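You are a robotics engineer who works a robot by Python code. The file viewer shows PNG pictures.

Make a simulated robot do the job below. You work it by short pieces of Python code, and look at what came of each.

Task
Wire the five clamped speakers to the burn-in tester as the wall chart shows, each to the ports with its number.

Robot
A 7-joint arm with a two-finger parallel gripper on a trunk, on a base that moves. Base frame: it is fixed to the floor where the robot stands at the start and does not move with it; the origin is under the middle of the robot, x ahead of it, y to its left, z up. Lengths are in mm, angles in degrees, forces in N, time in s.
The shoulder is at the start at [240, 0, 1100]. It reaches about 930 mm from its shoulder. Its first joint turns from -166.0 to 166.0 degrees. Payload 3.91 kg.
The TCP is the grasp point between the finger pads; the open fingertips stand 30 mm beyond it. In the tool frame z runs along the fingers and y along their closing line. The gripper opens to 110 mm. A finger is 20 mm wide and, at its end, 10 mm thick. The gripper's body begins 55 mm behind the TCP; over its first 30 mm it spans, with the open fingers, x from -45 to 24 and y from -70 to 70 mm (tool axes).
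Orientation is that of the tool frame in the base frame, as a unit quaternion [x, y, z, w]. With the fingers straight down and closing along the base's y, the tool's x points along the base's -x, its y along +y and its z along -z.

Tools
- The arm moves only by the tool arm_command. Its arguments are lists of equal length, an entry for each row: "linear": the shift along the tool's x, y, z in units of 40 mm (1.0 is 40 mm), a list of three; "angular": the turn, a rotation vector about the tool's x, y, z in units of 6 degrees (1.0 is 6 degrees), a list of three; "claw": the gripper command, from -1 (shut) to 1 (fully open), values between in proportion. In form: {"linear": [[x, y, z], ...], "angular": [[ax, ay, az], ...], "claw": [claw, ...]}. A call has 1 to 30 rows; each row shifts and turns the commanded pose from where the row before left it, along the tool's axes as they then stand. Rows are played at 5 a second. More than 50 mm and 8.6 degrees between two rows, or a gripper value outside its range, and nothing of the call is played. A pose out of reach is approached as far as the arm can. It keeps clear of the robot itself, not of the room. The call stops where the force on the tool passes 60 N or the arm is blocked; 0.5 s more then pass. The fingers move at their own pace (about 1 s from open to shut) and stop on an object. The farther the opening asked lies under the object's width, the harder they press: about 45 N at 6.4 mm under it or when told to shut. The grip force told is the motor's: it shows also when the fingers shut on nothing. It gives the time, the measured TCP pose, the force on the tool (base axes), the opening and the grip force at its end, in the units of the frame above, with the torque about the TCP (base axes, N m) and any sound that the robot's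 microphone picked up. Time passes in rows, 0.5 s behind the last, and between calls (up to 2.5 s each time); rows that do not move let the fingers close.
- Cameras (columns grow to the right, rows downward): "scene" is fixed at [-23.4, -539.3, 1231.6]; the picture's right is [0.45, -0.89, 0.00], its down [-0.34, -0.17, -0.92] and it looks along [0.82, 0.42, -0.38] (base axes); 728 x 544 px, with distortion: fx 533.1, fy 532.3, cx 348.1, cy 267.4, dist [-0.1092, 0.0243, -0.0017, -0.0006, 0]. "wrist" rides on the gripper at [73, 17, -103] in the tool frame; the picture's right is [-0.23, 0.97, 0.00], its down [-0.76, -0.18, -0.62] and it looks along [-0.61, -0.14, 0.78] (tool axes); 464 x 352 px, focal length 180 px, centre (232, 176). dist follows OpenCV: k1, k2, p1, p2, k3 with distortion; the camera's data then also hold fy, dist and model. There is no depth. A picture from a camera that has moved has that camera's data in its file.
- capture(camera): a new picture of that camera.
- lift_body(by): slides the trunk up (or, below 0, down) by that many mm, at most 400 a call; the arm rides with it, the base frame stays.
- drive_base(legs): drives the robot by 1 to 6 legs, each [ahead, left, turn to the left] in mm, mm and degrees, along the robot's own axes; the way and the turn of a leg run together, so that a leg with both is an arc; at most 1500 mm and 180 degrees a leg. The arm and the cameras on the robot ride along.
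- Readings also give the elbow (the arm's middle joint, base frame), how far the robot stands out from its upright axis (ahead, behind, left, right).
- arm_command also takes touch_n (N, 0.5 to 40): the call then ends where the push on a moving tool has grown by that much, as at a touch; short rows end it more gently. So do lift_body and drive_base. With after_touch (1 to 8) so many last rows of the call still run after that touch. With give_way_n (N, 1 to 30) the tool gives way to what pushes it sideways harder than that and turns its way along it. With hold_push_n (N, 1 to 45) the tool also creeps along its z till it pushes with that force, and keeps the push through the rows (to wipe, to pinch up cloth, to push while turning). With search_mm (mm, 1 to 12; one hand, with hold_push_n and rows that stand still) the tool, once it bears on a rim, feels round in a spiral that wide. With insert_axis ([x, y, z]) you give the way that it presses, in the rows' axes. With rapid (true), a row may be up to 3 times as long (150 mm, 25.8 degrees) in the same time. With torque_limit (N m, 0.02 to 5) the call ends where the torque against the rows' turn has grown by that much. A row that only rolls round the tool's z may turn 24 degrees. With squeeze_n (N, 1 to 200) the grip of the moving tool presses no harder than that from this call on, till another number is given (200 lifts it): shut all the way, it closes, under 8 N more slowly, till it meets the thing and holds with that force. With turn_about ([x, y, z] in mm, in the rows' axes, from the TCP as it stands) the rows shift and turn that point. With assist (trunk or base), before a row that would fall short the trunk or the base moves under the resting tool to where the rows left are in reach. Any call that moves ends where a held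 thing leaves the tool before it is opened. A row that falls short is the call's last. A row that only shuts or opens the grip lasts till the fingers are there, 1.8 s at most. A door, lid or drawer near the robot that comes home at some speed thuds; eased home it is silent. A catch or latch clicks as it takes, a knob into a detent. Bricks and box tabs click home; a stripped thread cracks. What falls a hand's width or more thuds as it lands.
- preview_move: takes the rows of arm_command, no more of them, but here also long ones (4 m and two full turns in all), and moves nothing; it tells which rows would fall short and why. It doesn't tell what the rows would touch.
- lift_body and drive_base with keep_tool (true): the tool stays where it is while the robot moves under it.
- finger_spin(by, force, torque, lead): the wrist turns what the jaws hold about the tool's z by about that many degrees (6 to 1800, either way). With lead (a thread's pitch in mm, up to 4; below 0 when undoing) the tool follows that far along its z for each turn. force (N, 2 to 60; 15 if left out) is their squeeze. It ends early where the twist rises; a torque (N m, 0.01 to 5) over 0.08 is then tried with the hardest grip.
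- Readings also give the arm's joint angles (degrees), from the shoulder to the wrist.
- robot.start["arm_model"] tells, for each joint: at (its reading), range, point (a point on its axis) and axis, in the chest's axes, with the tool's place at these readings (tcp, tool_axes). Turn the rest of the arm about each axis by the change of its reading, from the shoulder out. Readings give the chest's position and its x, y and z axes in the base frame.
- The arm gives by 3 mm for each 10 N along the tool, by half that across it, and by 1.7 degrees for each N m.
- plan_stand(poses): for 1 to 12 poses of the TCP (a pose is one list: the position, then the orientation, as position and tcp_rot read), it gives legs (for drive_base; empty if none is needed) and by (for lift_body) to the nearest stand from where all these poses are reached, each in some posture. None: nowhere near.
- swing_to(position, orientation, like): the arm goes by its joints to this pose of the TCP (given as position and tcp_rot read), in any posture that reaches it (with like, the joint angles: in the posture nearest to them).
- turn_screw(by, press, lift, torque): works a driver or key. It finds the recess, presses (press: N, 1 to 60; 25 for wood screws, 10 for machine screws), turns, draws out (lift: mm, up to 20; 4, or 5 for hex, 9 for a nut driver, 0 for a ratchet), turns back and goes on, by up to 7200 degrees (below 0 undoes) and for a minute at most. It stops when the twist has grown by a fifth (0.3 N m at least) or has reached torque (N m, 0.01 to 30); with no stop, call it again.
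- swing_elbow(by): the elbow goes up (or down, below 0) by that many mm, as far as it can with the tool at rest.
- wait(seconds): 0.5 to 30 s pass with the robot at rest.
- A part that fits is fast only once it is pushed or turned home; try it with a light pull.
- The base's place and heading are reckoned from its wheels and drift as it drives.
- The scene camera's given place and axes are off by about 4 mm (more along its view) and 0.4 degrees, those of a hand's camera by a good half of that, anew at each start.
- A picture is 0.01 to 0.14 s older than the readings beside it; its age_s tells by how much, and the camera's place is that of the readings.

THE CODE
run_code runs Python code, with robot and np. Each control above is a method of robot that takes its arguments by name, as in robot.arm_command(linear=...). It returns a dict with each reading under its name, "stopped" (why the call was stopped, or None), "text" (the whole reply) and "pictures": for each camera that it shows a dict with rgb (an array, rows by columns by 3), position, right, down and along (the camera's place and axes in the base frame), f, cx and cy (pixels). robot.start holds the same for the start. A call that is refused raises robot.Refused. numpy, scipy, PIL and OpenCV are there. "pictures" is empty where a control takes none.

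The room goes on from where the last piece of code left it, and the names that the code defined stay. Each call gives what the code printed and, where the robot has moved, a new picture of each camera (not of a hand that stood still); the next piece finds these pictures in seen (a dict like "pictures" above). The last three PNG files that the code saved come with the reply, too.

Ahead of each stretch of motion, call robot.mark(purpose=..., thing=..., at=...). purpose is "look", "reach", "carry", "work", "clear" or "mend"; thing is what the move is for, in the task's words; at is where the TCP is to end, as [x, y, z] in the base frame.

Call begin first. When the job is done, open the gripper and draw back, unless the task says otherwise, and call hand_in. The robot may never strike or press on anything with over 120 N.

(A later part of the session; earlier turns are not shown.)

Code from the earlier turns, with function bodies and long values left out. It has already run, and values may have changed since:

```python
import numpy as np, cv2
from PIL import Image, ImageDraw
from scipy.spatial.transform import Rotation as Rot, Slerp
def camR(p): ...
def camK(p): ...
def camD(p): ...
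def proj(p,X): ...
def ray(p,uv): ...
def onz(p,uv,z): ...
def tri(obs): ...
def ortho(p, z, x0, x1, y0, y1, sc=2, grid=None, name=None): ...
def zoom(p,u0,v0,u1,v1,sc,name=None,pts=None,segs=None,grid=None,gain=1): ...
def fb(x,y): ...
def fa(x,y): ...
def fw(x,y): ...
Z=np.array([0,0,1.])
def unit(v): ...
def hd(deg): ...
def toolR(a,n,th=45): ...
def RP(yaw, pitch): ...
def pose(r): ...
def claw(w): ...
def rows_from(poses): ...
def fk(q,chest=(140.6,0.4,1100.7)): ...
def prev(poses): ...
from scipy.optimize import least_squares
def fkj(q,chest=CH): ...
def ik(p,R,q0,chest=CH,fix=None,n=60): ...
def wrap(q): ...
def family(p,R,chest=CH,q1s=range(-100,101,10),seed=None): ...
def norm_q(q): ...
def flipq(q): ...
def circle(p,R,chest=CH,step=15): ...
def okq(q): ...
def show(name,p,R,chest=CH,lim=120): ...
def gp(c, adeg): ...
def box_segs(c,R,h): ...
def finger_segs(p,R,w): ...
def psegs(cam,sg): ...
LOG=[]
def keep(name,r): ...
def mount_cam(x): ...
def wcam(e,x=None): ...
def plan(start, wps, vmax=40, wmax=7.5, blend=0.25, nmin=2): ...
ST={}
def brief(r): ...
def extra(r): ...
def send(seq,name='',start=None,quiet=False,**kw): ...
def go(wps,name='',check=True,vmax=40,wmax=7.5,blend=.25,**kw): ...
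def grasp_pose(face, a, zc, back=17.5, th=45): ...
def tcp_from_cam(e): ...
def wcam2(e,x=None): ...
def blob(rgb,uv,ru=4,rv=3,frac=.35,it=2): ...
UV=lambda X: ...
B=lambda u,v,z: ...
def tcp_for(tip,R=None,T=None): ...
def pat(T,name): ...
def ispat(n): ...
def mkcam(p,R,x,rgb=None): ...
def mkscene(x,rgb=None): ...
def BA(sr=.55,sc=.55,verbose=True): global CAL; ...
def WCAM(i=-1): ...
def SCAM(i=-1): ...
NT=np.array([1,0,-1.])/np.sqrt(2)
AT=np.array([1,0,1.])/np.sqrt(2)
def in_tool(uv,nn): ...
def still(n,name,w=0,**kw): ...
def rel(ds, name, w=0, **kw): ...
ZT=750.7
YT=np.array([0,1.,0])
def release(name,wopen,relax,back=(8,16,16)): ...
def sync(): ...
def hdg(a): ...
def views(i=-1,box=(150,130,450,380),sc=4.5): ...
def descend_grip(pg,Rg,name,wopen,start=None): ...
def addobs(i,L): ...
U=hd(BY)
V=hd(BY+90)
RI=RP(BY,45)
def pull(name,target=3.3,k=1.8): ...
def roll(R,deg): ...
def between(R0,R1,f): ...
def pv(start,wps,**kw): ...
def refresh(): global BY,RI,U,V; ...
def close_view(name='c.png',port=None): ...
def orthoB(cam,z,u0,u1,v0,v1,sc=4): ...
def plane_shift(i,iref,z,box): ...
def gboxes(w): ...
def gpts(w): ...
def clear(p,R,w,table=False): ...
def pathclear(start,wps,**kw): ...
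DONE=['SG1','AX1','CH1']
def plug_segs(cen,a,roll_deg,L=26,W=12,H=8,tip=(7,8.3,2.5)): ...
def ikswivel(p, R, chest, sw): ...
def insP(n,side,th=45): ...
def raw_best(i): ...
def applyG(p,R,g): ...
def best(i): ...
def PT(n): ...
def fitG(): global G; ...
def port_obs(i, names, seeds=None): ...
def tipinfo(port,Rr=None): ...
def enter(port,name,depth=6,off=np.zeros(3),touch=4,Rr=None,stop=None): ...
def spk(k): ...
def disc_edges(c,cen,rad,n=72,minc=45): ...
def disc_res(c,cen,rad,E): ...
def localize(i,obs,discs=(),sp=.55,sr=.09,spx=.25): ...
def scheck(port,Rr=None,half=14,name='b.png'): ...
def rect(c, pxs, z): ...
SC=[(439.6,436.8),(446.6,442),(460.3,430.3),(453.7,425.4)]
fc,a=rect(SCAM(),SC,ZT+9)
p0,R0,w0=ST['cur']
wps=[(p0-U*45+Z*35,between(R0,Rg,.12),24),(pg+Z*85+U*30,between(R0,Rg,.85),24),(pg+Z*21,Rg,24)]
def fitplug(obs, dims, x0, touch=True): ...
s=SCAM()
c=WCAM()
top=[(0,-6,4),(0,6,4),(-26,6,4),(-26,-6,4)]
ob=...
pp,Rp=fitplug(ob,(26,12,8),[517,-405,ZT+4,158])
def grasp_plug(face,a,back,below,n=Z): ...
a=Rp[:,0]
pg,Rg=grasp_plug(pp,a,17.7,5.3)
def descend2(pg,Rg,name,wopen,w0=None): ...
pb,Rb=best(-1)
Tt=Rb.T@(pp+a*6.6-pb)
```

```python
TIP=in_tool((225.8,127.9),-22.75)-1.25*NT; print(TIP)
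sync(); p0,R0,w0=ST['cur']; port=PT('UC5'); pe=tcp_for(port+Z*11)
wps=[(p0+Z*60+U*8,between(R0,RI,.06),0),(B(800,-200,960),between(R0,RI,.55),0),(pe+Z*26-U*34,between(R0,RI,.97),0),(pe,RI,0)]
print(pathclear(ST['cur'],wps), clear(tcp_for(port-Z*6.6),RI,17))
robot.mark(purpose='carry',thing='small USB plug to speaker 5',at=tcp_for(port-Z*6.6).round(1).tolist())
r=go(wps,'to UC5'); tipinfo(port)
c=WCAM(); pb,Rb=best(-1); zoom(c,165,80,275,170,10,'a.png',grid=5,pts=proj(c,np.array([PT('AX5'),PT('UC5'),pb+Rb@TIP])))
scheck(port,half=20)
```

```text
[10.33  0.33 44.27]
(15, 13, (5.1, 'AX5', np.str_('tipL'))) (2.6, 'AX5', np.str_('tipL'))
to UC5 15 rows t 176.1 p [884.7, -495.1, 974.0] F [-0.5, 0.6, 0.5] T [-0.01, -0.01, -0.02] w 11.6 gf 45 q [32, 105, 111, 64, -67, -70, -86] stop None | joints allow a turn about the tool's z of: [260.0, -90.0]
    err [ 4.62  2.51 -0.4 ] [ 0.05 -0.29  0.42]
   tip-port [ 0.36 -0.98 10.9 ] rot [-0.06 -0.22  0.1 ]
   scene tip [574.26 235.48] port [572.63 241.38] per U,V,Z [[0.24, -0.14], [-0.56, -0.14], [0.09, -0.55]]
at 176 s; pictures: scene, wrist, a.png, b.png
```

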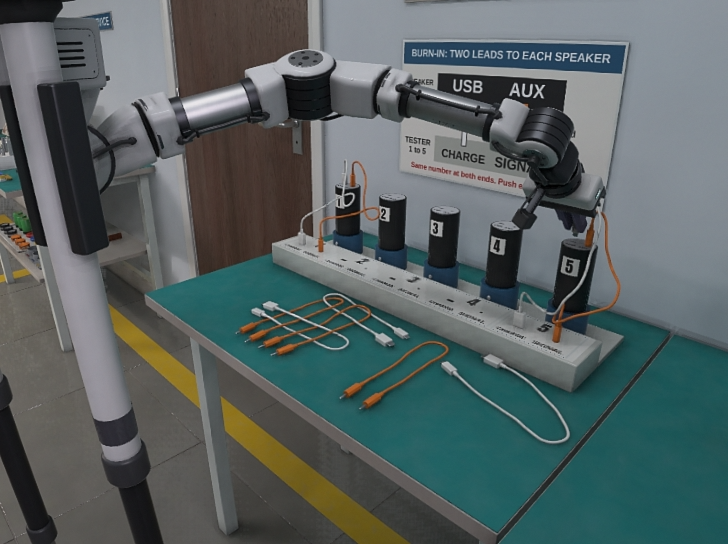

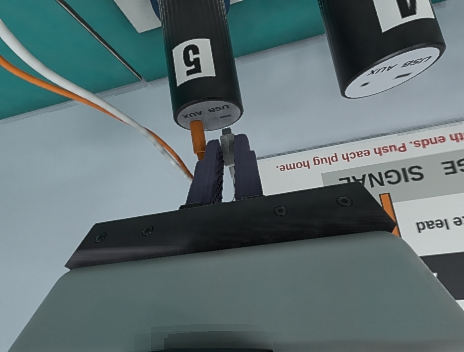

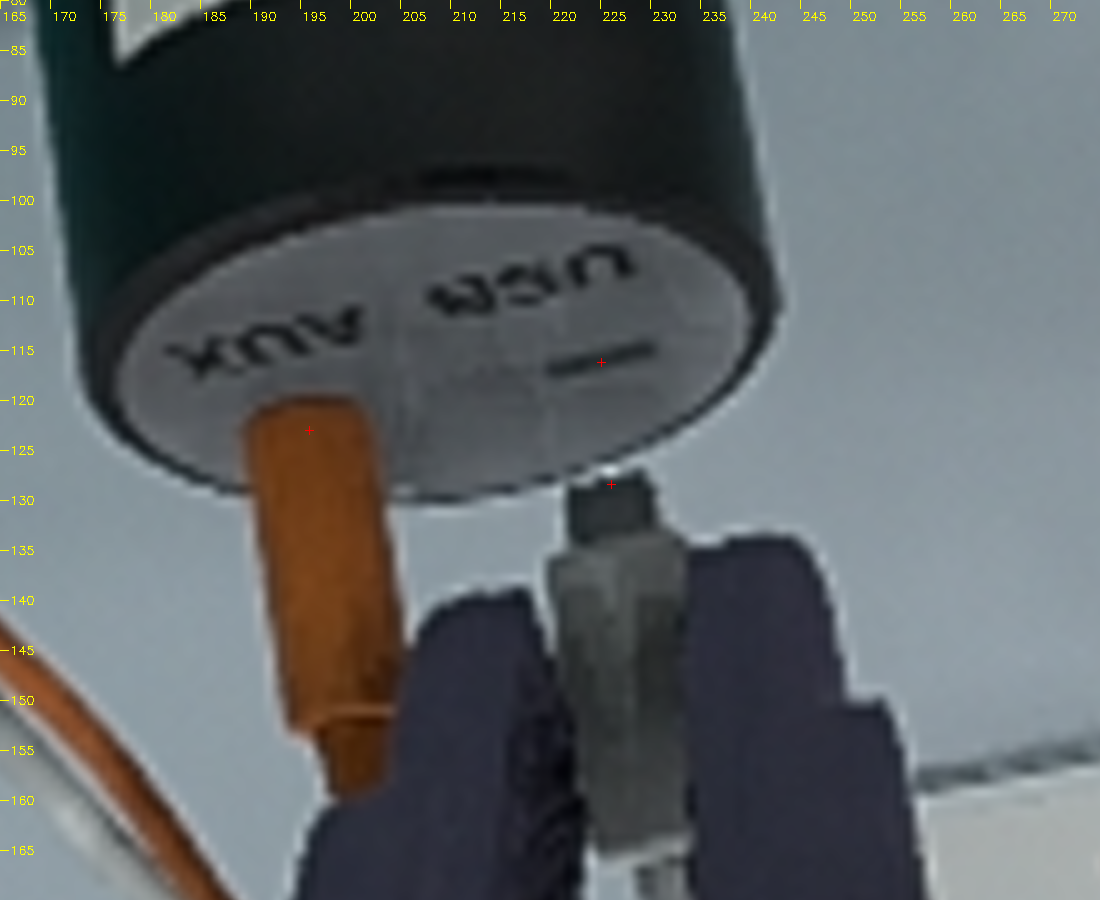

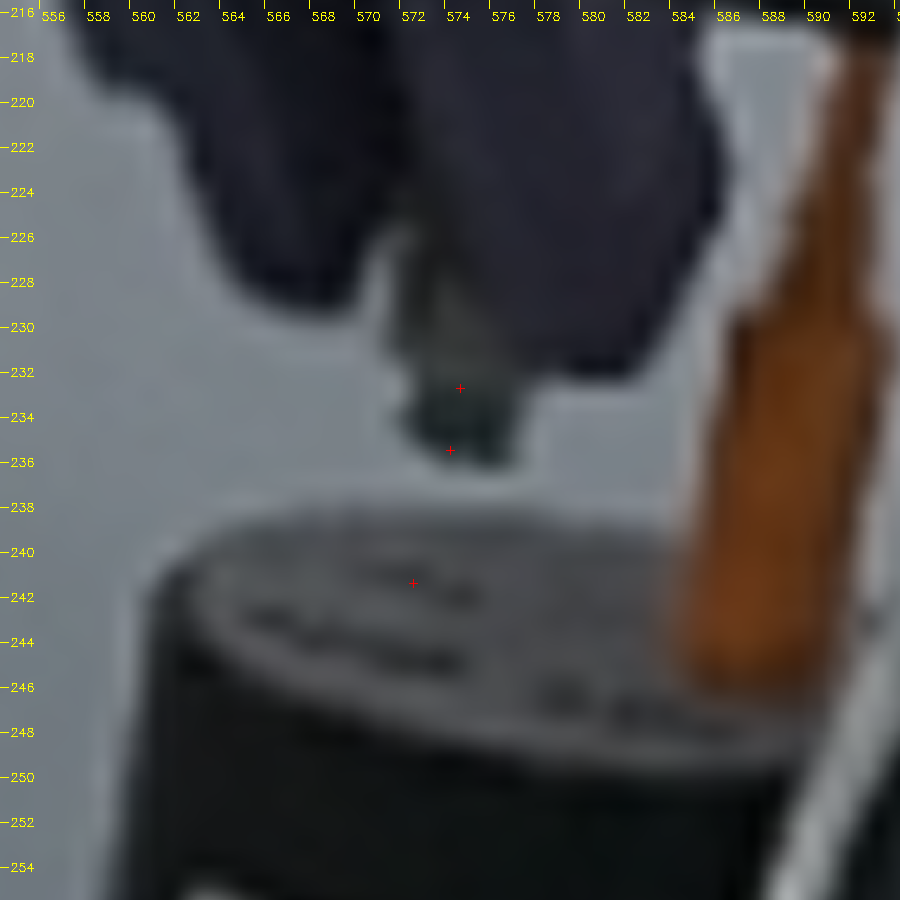

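```python
obs=port_obs(-1,['UC5','AX4','UC4']); print(obs); localize(-1,obs,discs=(5,4)); TIP=in_tool((225.7,127.75),-22.75)-1.25*NT; d=tipinfo(port)
assert abs(d[0])<2.5 and abs(d[1])<2.5
robot.mark(purpose='work',thing='small USB plug into speaker 5',at=tcp_for(port-Z*6.6).round(1).tolist())
d=enter(port,'enter UC5',6,off=U*.3)
close_view('a.png',port); scheck(port)
```

```text
[('UC5', array([224.94, 115.98])), ('AX4', array([364.64,  83.87])), ('UC4', array([403.43,  75.49]))]
   loc [0.42 0.11 0.33] [-0.08  0.06  0.05] UC5(-0.0,-0.3) AX4(-0.4,-0.2) UC4(-1.2,-0.5) {5: 35, 4: 41} cost 14.4
   tip-port [ 0.76 -0.98 11.06] rot [-0.14 -0.16  0.15]
enter UC5 10 rows t 177.8 p [884.2, -492.8, 965.3] F [0.0, 0.1, 0.0] T [0.03, -0.02, -0.02] w 11.6 gf 45 q [32, 104, 111, 65, -66, -70, -87] stop stopped in row 6: the force on the tool changed by as much as was asked; the commanded pose now lies on the row's line, as far along as the tool got | joints allow a turn about the tool's z of: [260.0, -90.0] | stopped in row 6: the force on the tool changed by as much as was asked; the commanded pose now lies on the row's line, as far along as the tool got
    err [3.82 4.85 7.75] [ 0.05 -0.29  0.42]
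   tip-port [-1.4   0.45  2.07] rot [-0.08 -0.24  0.12]
   scene tip [572.23 240.38] port [572.63 241.38] per U,V,Z [[0.24, -0.14], [-0.55, -0.14], [0.09, -0.55]]
at 178 s; pictures: scene, wrist, a.png, b.png
```

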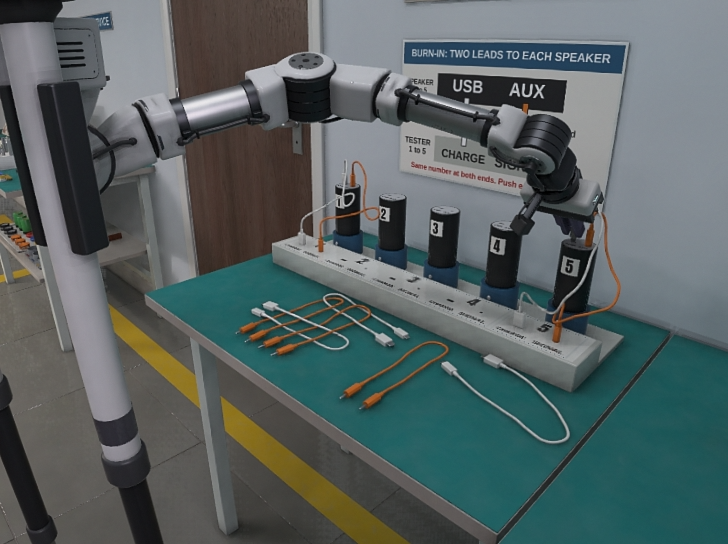

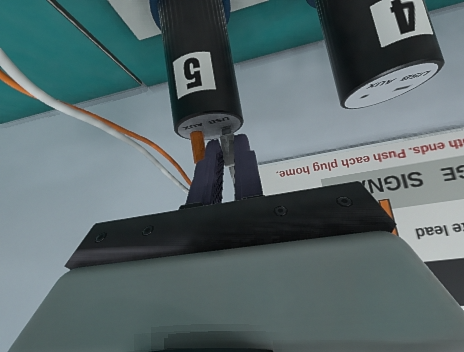

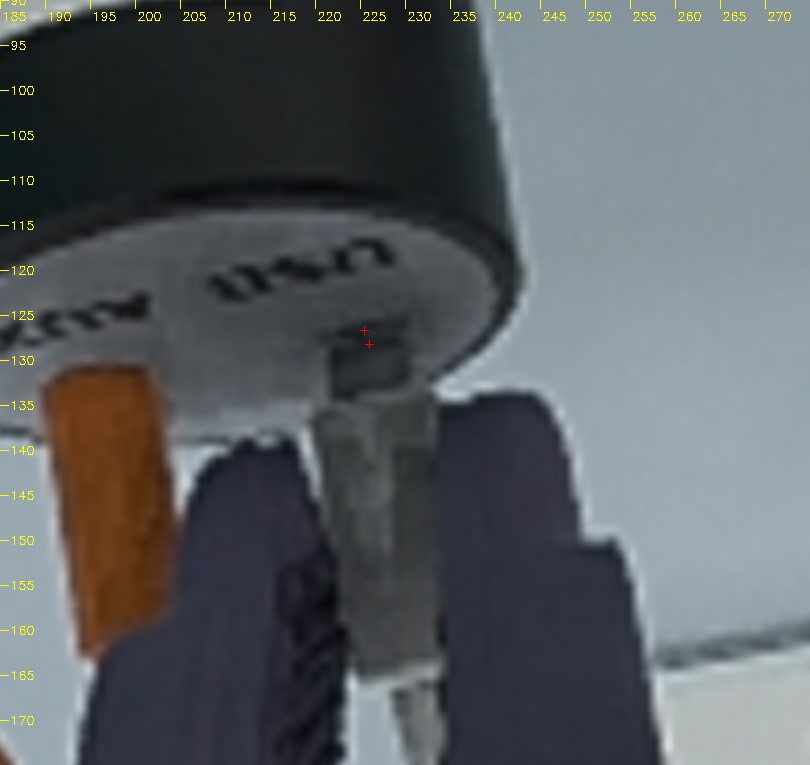

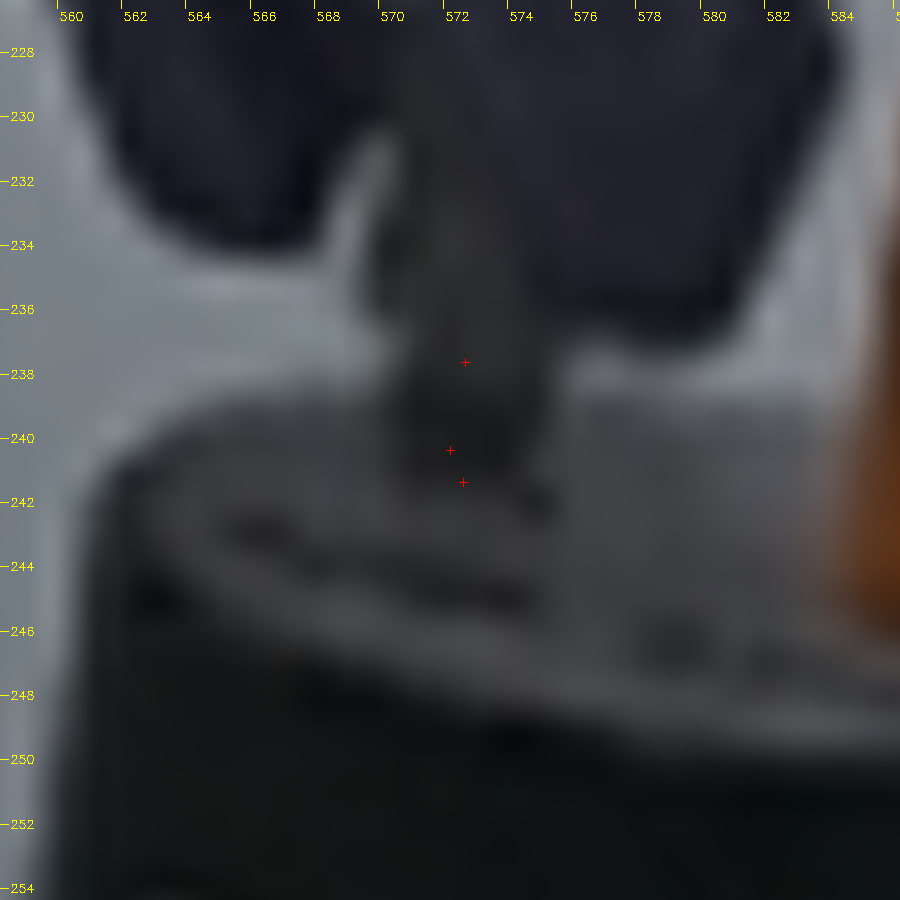

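```python
obs=port_obs(-1,['AX4','UC4']); localize(-1,obs,discs=(5,4)); d=tipinfo(port)
c=WCAM(); pb,Rb=best(-1)
slot=[port+V*a*4.95+U*b*2 for a,b in((-1,-1),(1,-1),(1,1),(-1,1))]; tp=[pb+Rb@(TIP+YT*a*4.15+NT*1.25) for a in(-1,1)]
zoom(c,212,116,240,142,32,'a.png',grid=2,pts=proj(c,np.array(slot+tp)),gain=2)
g=c['rgb'].astype(float).mean(2); print('   ',np.arange(217,234))
for v in range(122,133): print(v,g[v,217:234].round().astype(int))
print(proj(c,np.array(slot+tp)))
for j in range(-8,0): print(LOG[j].get('name'),LOG[j]['r']['position'],(np.array(tcp_from_cam(LOG[j])[0])).round(1))
```

```text
loc [0.44 0.06 0.24] [-0.03  0.14  0.05] AX4(-0.2,-0.3) UC4(-1.8,-0.8) {5: 22, 4: 39} cost 26.7
   tip-port [-1.05  0.48  2.26] rot [-0.11 -0.1   0.17]
    [217 218 219 220 221 222 223 224 225 226 227 228 229 230 231 232 233]
122 [65 72 73 72 73 69 67 67 67 68 68 69 71 72 72 78 76]
123 [67 65 65 68 67 65 65 64 63 67 65 67 62 68 64 70 69]
124 [69 69 68 71 71 69 66 65 65 64 63 63 68 63 61 64 70]
125 [68 67 66 63 64 63 59 67 64 65 65 54 54 50 61 60 66]
126 [67 67 65 65 65 68 56 48 44 35 38 43 39 43 65 61 67]
127 [69 66 65 58 50 46 30 30 30 42 42 44 42 57 67 66 66]
128 [71 73 65 61 50 50 48 44 32 33 33 32 34 50 64 72 75]
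129 [71 66 66 68 73 34 33 34 35 41 44 47 49 50 60 74 77]
130 [72 72 69 75 68 32 34 38 42 49 54 54 49 48 79 90 90]
131 [79 77 75 82 72 39 44 48 49 52 55 54 47 44 68 78 87]
132 [81 82 84 84 84 46 47 49 48 49 52 51 42 44 79 84 63]
[[219.32 126.75]
 [230.38 124.29]
 [231.11 125.98]
 [220.32 128.36]
 [221.06 128.78]
 [230.37 126.71]]
enter CH5 [773.5, -436.6, 837.3] [ 775.7 -435.1  836.9]
push CH5 [774.4, -435.6, 830.0] [ 775.4 -435.3  830. ]
pull CH5 [774.9, -436.6, 830.9] [ 776.1 -435.9  831.4]
release [743.2, -426.4, 866.3] [ 744.4 -425.6  864.8]
to W5c [553.4, -412.1, 799.1] [ 555.3 -411.2  799.3]
grip W5c [547.7, -413.3, 784.7] [ 548.4 -412.2  783.5]
to UC5 [884.7, -495.1, 974.0] [ 885.6 -493.7  973. ]
enter UC5 [884.2, -492.8, 965.3] [ 883.7 -492.   964.3]
at 178 s; pictures: a.png
```

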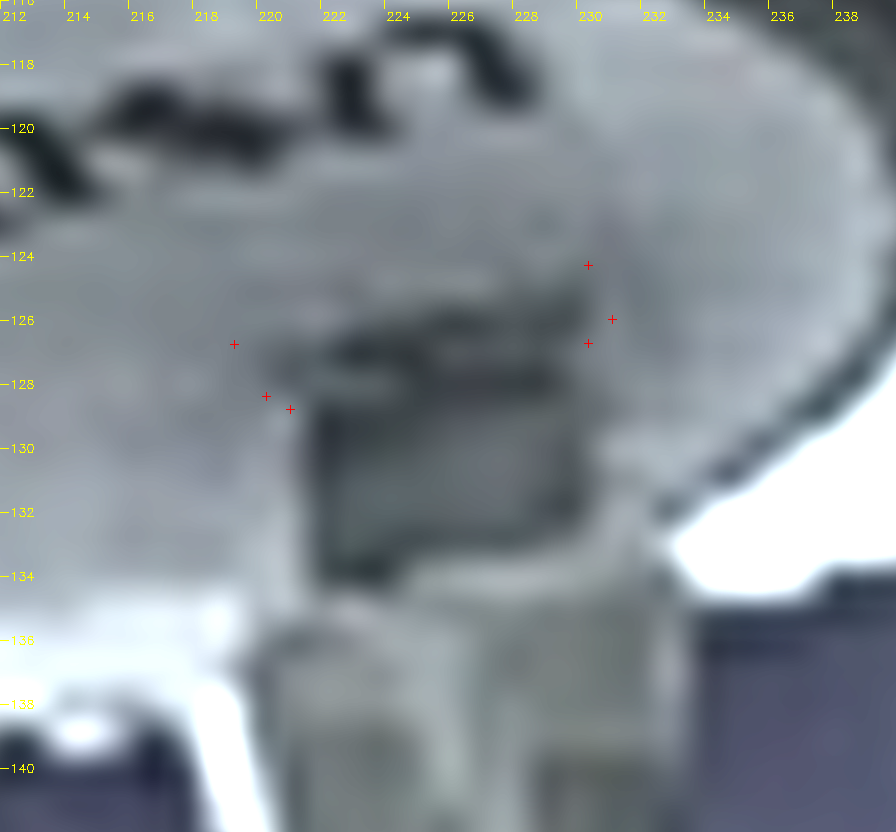

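```python
def fing_overlay(i,half=22,sc=20,tips=None):
    pb,Rb=best(i); s=SCAM(i); w=LOG[i]['r']['gripper_width']; segs=[]
    for sg in(-1,1):
        C=lambda x,y,z:pb+Rb@np.array([x,sg*(w/2+y),z])
        for a,b in [((10,0,30),(10,10,30)),((10,10,30),(-10,10,30)),((-10,10,30),(-10,0,30)),((-10,0,30),(10,0,30)),((10,0,30),(10,0,0)),((10,10,30),(10,10,0)),((-10,10,30),(-10,10,0))]:
            segs.append((proj(s,C(*a)),proj(s,C(*b))))
    q=proj(s,pb+Rb@np.array([5,0,33.]))
    return zoom(s,q[0]-half,q[1]-half,q[0]+half,q[1]+half,sc,None,segs=segs,grid=5,pts=None if tips is None else proj(s,np.array([pb+Rb@t for t in tips])),gain=1.5)
names=[(j,e.get('name')) for j,e in enumerate(LOG)][-22:]; print(names)
ix={n:j for j,n in names}
tp=[TIP+YT*a*4.15+NT*1.25 for a in(-1,1)]+[TIP-AT*6.6+YT*a*6+NT*b*4 for a in(-1,1) for b in(-1,1)]
Image.fromarray(np.hstack([fing_overlay(ix['grip W5c'],16,22,tp),fing_overlay(ix['grip O5b'],16,22,[in_tool((223.8,120.4),-24.2)])])).save('a.png')
Image.fromarray(np.hstack([fing_overlay(ix['to UC5'],16,22,tp),fing_overlay(ix['to AX5'],16,22,[in_tool((224.1,120.5),-24.2)])])).save('b.png')
```

```text
[(56, 'push SG5'), (57, 'pull SG5'), (58, 'release'), (59, 'to O5b'), (60, 'slide O5b'), (61, 'grip O5b'), (62, 'to AX5'), (63, 'enter AX5'), (64, 'push AX5'), (65, 'pull AX5'), (66, 'release'), (67, 'to W5a'), (68, 'grip W5a'), (69, 'to CH5'), (70, 'enter CH5'), (71, 'push CH5'), (72, 'pull CH5'), (73, 'release'), (74, 'to W5c'), (75, 'grip W5c'), (76, 'to UC5'), (77, 'enter UC5')]
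at 178 s; pictures: a.png, b.png
```

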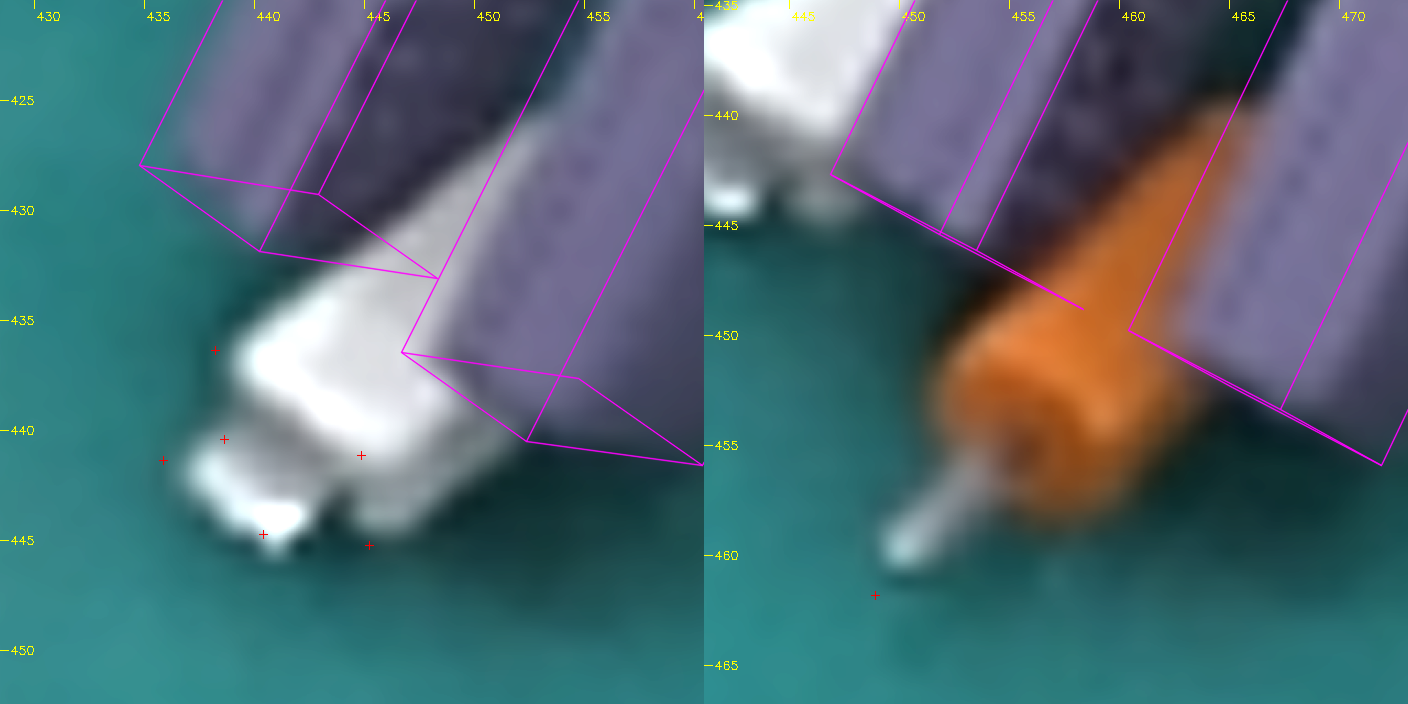

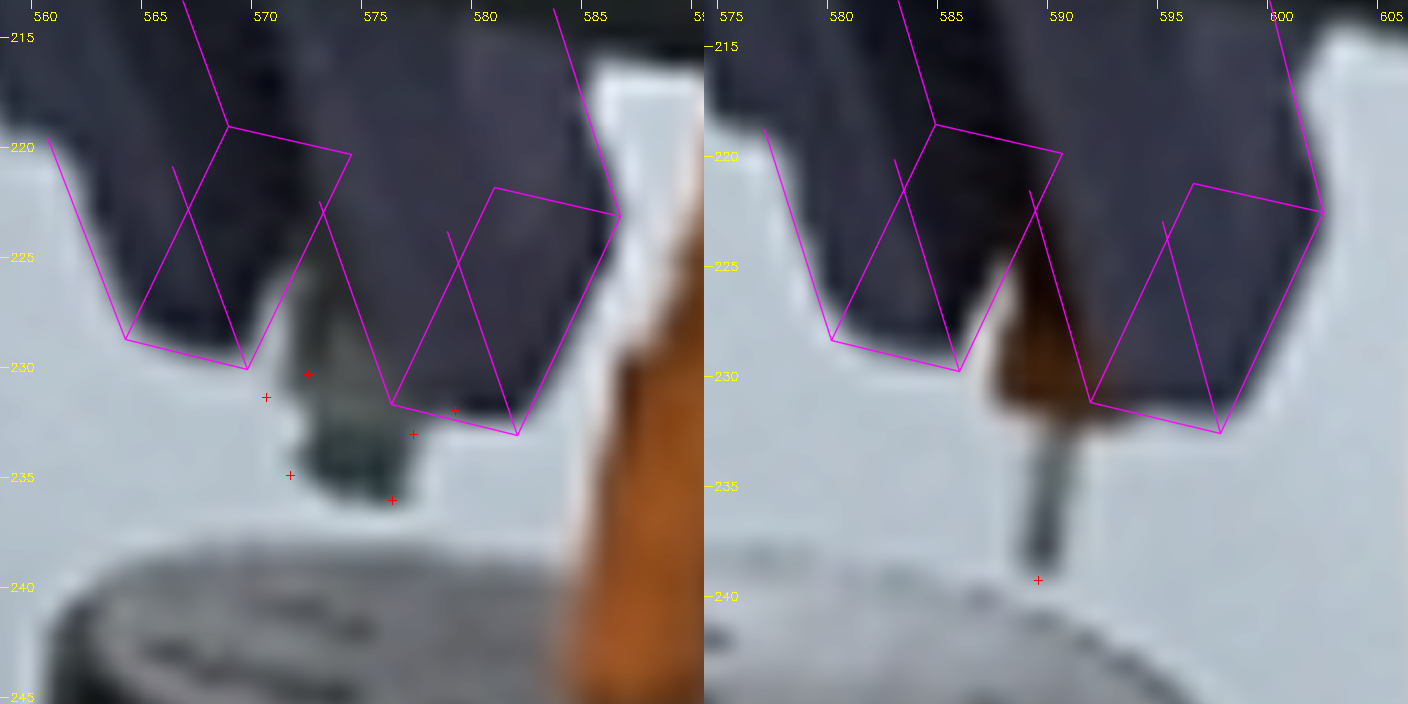

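```python
pb,Rb=best(-1)
ds=[(-1.2,-.3,.1),(-.5,0,-.9),(-.5,0,-.9),(-.5,0,-.9),(-.3,0,-1.1),(0,0,-1.3),(0,0,-1.3),(0,0,-1.3)]
r=rel([Rb.T@(U*a+V*b+Z*c) for a,b,c in ds],'enter UC5 b',touch_n=5)
TIP=in_tool((225.7,127.75),-24.75)-1.25*NT
obs=port_obs(-1,['AX4']); localize(-1,obs,discs=(5,4)); d=tipinfo(port)
zoom(WCAM(),205,110,250,145,20,'a.png',grid=2,gain=1.8)
```

```text
enter UC5 b t 179.5 p [882.9, -491.7, 963.2] F [2.7, 0.2, -0.8] T [0.0, -0.07, 0.02] w 11.6 gf 45 q [32, 104, 111, 65, -65, -70, -87] stop stopped in row 6: the force on the tool changed by as much as was asked; the commanded pose now lies on the row's line, as far along as the tool got | joints allow a turn about the tool's z of: [260.0, -90.0] | stopped in row 6: the force on the tool changed by as much as was asked; the commanded pose now lies on the row's line, as far along as the tool got
   loc [ 0.2  -0.1   0.84] [-0.12 -0.    0.04] AX4(-0.3,-0.3) {5: 16, 4: 36} cost 8.1
   tip-port [ 0.93  0.89 -0.16] rot [-0.18 -0.27  0.2 ]
at 180 s; pictures: scene, wrist, a.png
```

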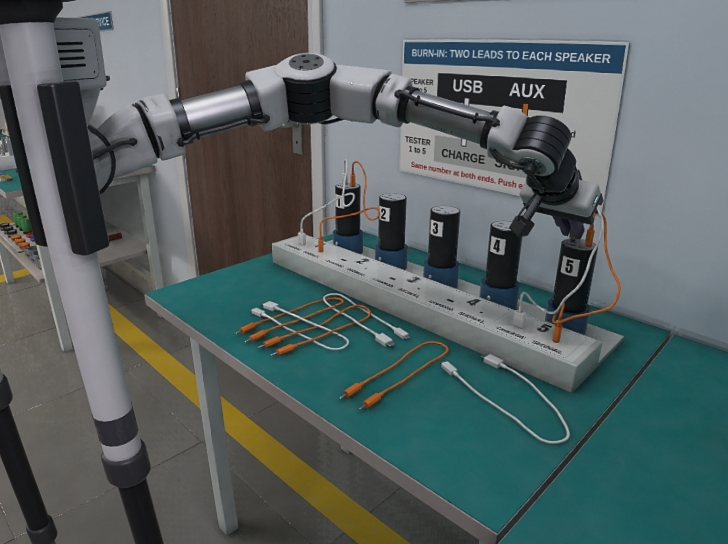

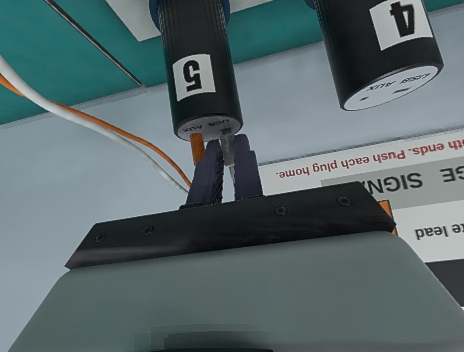

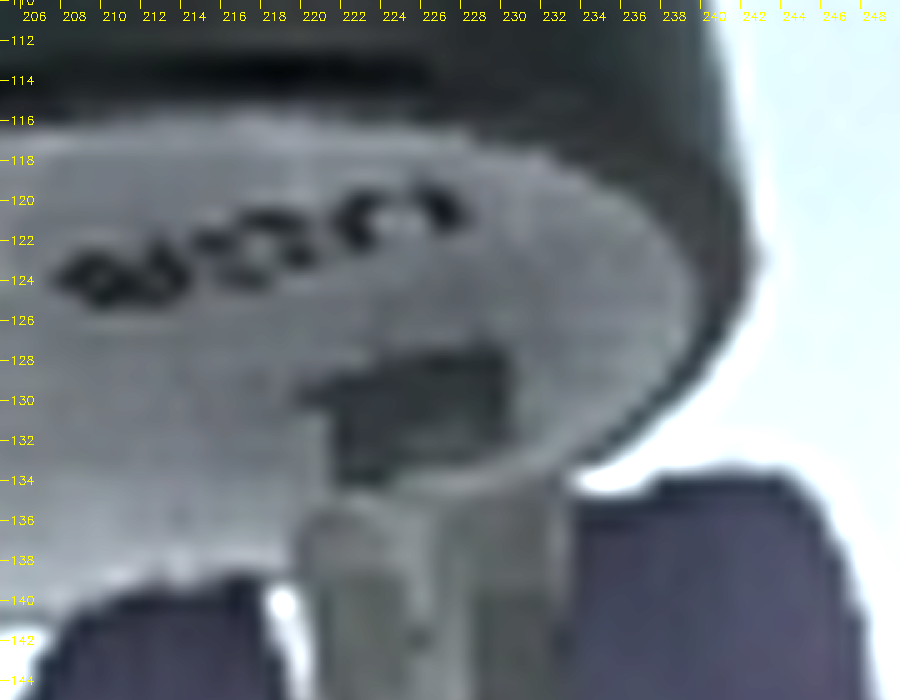

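```python
r=still(7,'push UC5',hold_push_n=18,insert_axis=AT.tolist()); d=tipinfo(port)
if 'snap' in r['text'] and d[2]<-4.5:
    r=pull('pull UC5',target=3.5,k=1.75); tipinfo(port)
zoom(WCAM(),195,110,250,155,18,'a.png',grid=2,gain=1.8)
```

```text
push UC5 t 181.1 p [882.5, -492.0, 957.0] F [3.2, -0.2, 17.9] T [-0.15, -0.53, -0.03] w 11.6 gf 46 q [32, 103, 111, 66, -64, -70, -89] stop None | mean force: [3.93, -0.98, 10.34] | joints allow a turn about the tool's z of: [260.0, -130.0] | heard: snap
   tip-port [ 0.99  0.5  -6.15] rot [-0.58 -1.13  0.14]
pull UC5 t 182.2 p [883.9, -493.8, 957.9] F [3.4, -2.6, -2.1] T [-0.05, -0.07, -0.05] w 11.6 gf 45 q [32, 103, 110, 65, -64, -70, -87] stop None | mean force: [3.15, -2.49, -3.04] | joints allow a turn about the tool's z of: [260.0, -90.0]
   tip-port [ 1.2  -0.28 -6.81] rot [-0.15 -0.07 -0.03]
at 182 s; pictures: scene, wrist, a.png
```

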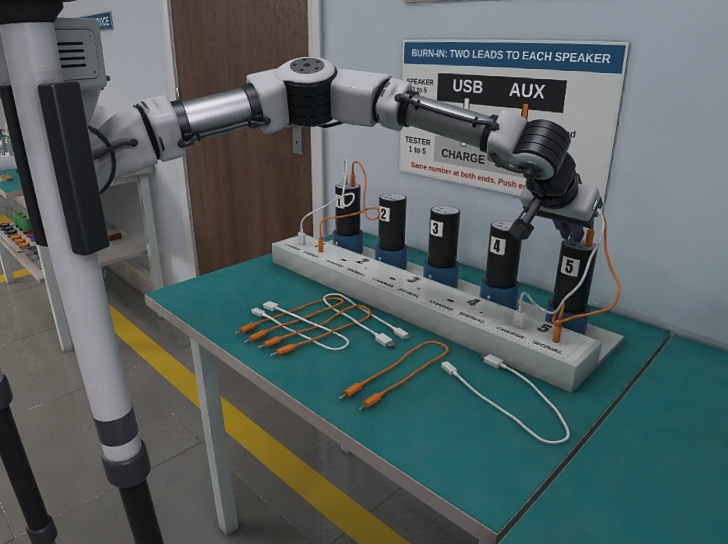

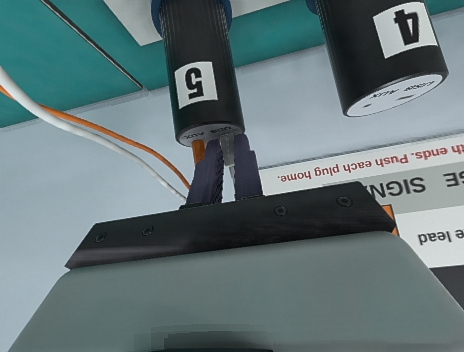

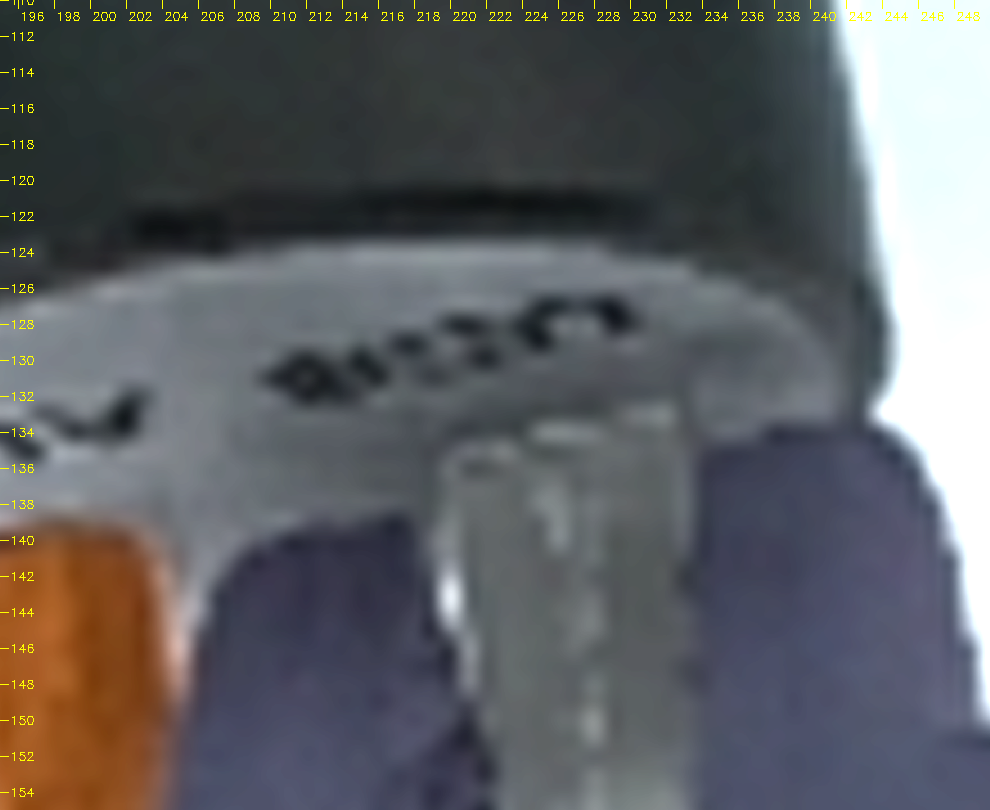

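```python
r=release('small USB plug in speaker 5',16.5,1.6,back=(8,18,22)); DONE.append('UC5')
s=SCAM(); zoom(s,430,335,530,395,11,'a.png',grid=5); zoom(s,225,280,420,370,7,'b.png',grid=10)
def orthoUV(c,z,u0,u1,v0,v1,sc,grid,name):
    us=np.arange(u1,u0,-1/sc); vs=np.arange(v1,v0,-1/sc); A,Bb=np.meshgrid(us,vs,indexing='ij')
    X=A[...,None]*U+Bb[...,None]*V+Z*z; uv=proj(c,X).astype(np.float32); o=cv2.remap(c['rgb'],uv[...,0],uv[...,1],cv2.INTER_CUBIC); o2=o.copy()
    for u in np.arange(np.ceil(u0/grid)*grid,u1,grid):
        r_=int(round((u1-u)*sc)); cv2.line(o2,(0,r_),(o.shape[1],r_),(255,255,0),1); [cv2.putText(x,'%d'%u,(2,r_-2),0,.45,(255,255,0),1) for x in(o,o2)]
    for v in np.arange(np.ceil(v0/grid)*grid,v1,grid):
        c_=int(round((v1-v)*sc)); cv2.line(o2,(c_,0),(c_,o.shape[0]),(255,255,0),1); [cv2.putText(x,'%d'%v,(c_+2,12),0,.45,(255,255,0),1) for x in(o,o2)]
    Image.fromarray(cv2.addWeighted(o,.7,o2,.3,0)).save(name)
orthoUV(s,ZT+4,560,870,-370,320,2.1,50,'c.png')
```

```text
release t 183.9 p [851.2, -483.3, 989.1] F [0.2, -0.1, -0.1] T [-0.01, 0.0, 0.0] w 16.4 gf 0 q [30, 108, 109, 73, -66, -74, -90] stop None | joints allow a turn about the tool's z of: [260.0, -140.0]
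at 184 s; pictures: scene, wrist, a.png, b.png, c.png
```

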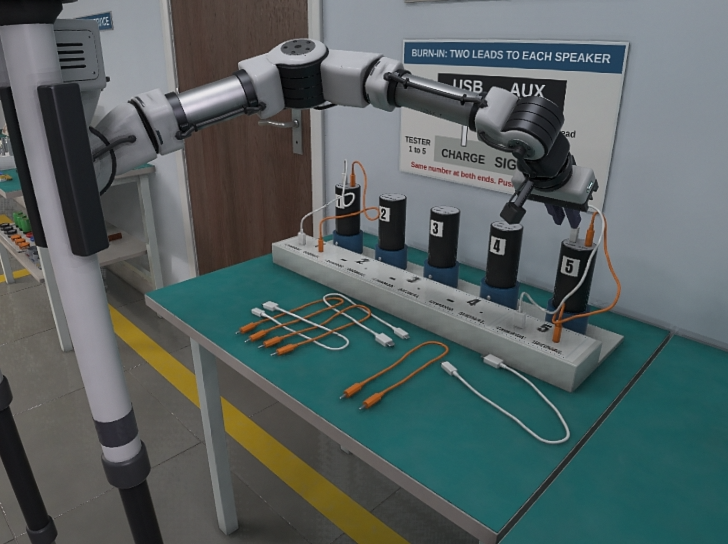

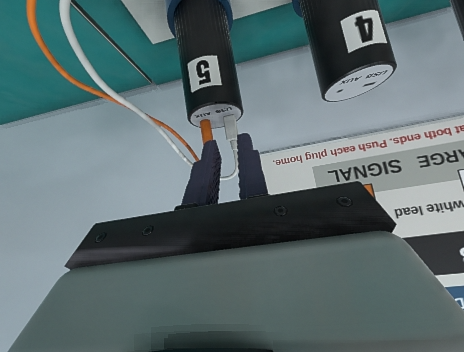

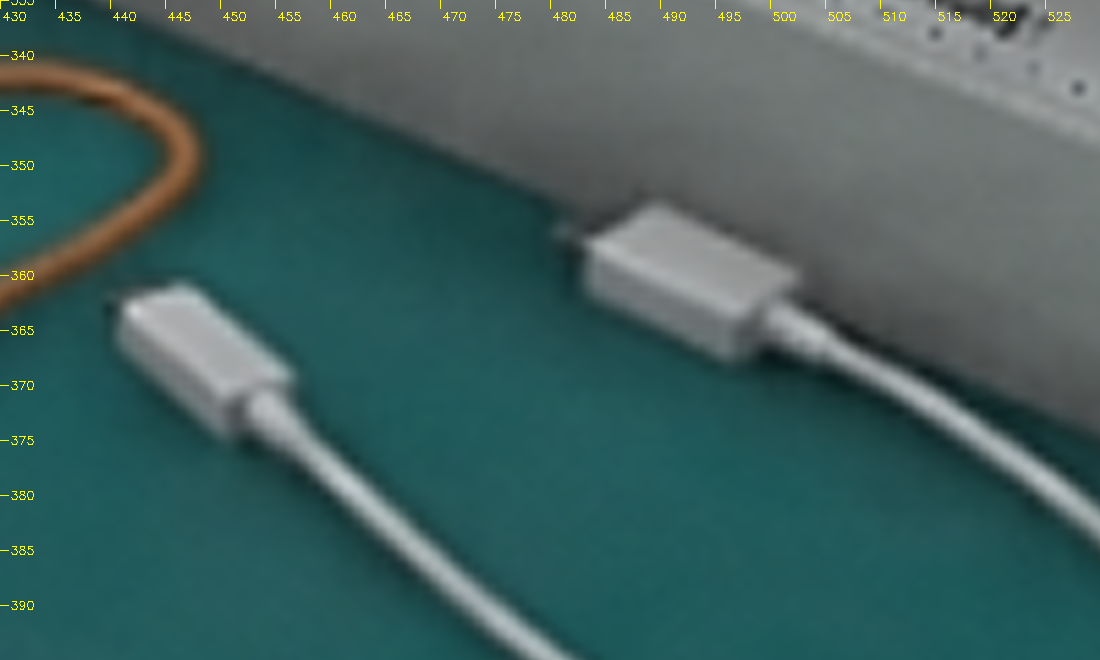

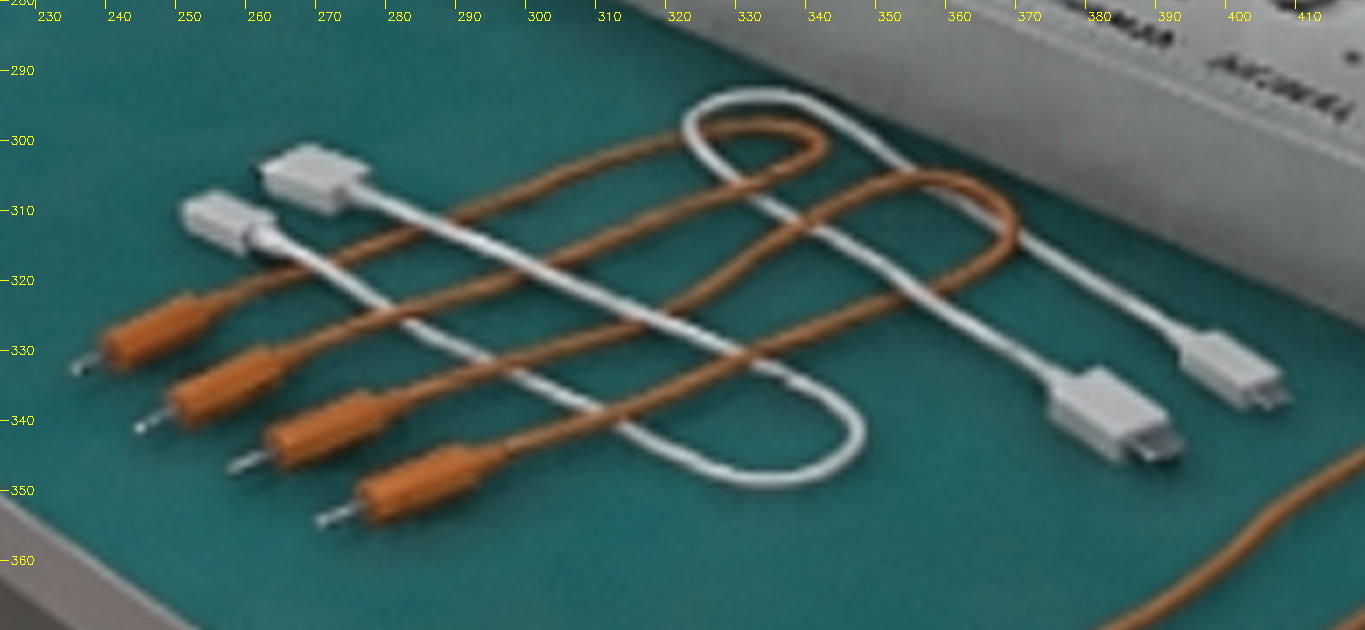

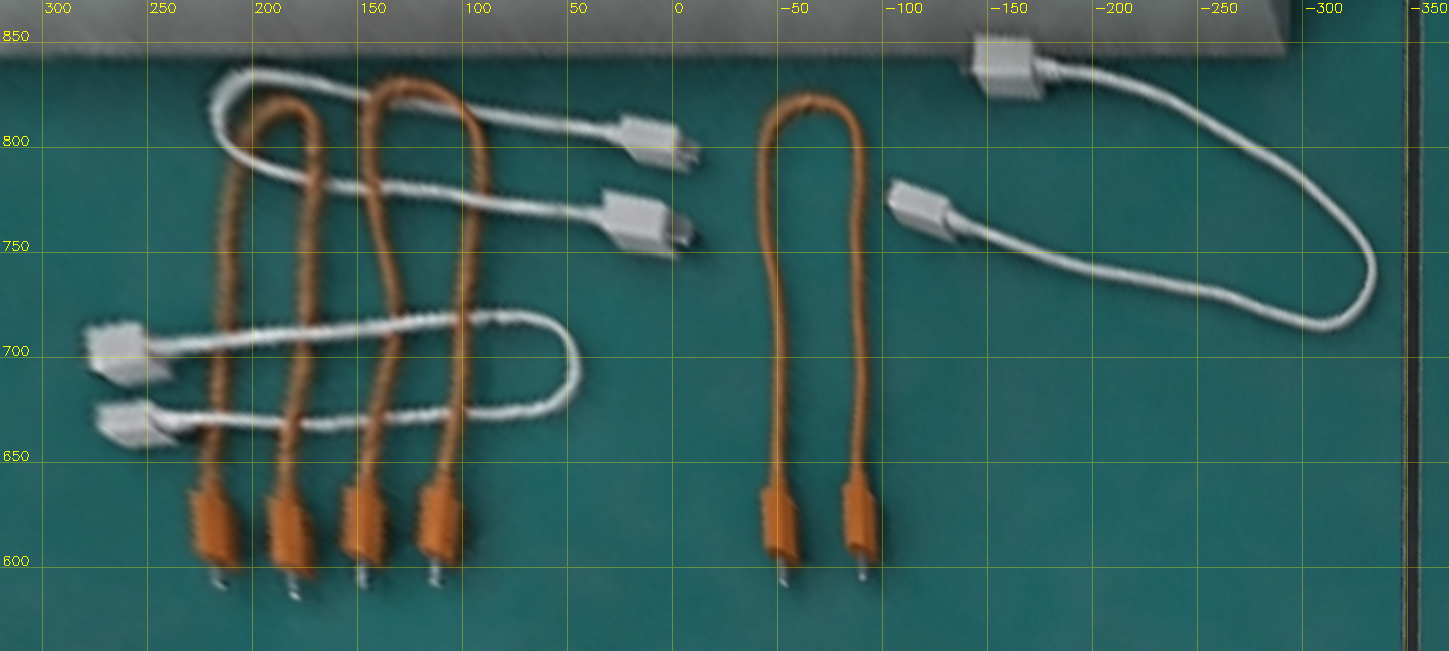

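```python
s=SCAM(); zoom(s,330,375,400,420,16,'a.png',grid=5)
```

```text
at 184 s; pictures: a.png
```

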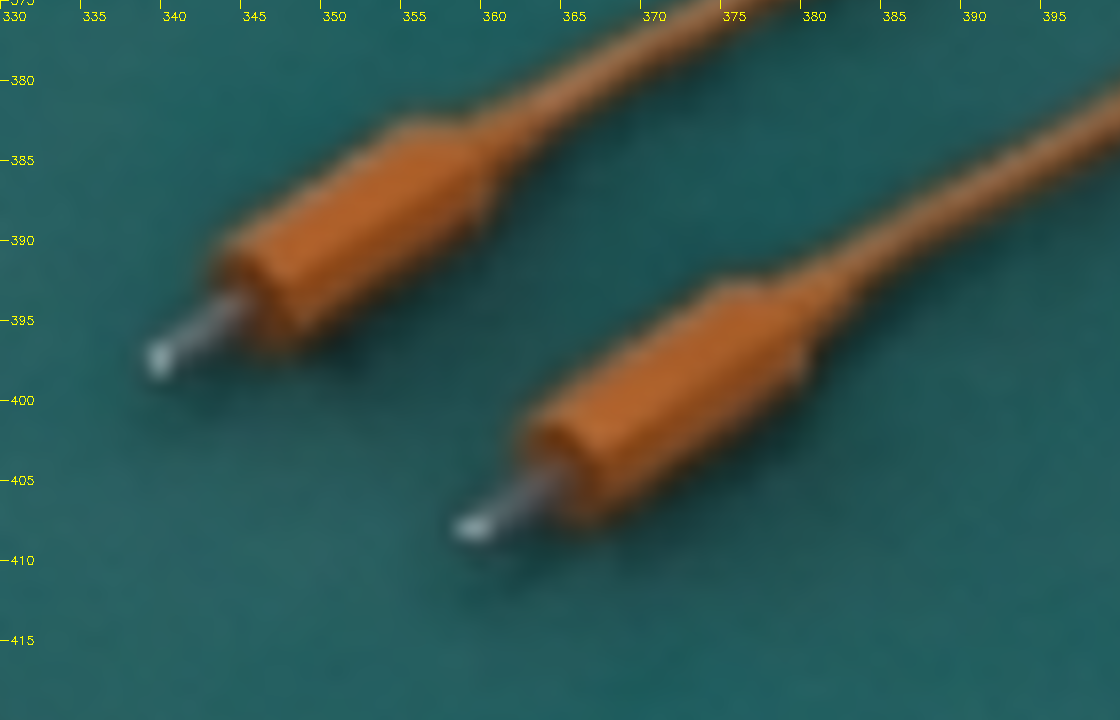

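```python
def jack_scene(tp,fp,rp):
    s=SCAM(); tip=onz(s,tp,ZT+5.3); fc=onz(s,fp,ZT+5.3); rear=onz(s,rp,ZT+5.3); a=unit((tip-rear)*[1,1,0]); print('   jack',tip,fc,rear,hdg(a)); return (fc+tip-a*14)/2,a
fc,a=jack_scene((359.2,408.2),(365.3,404.4),(382.5,392.6))
pg,Rg=grasp_pose(fc,a,ZT+.3,18.5)
sync(); p0,R0,w0=ST['cur']
wps=[(p0-U*110+V*25,between(R0,Rg,.25),20),(pg+Z*95+U*35,between(R0,Rg,.88),24),(pg+Z*21,Rg,24)]
print(pathclear(ST['cur'],wps))
robot.mark(purpose='reach',thing='orange lead for speaker 4, tester end',at=pg.round(1).tolist())
r=go(wps,'to O4a'); print(r['elbow'],UV(np.array(r['elbow'])))
def pre_view(fc,a):
    c=WCAM(); zoom(c,195,110,265,180,13,'a.png',grid=5,pts=proj(c,np.array([fc+a*14,fc,fc-a*28])))
pre_view(fc,a)
```

```text
jack [ 532.72 -276.92  756.  ] [ 544.51 -280.99  756.  ] [ 581.51 -291.92  756.  ] 162.9061035500237
(15, 0, (42.3, 'UC5', np.str_('tipL')))
to O4a 15 rows t 187.4 p [578.7, -285.3, 802.3] F [0.7, -0.4, 0.0] T [-0.02, -0.03, -0.02] w 24.4 gf 0 q [11, 76, 98, 93, -121, -86, -84] stop None | joints allow a turn about the tool's z of: [260.0, -110.0]
    err [2.2  5.31 2.02] [0.47 0.34 0.37]
[780.4, 25.2, 1002.2] [ 731.14  274.04 1002.2 ]
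at 187 s; pictures: scene, wrist, a.png
```

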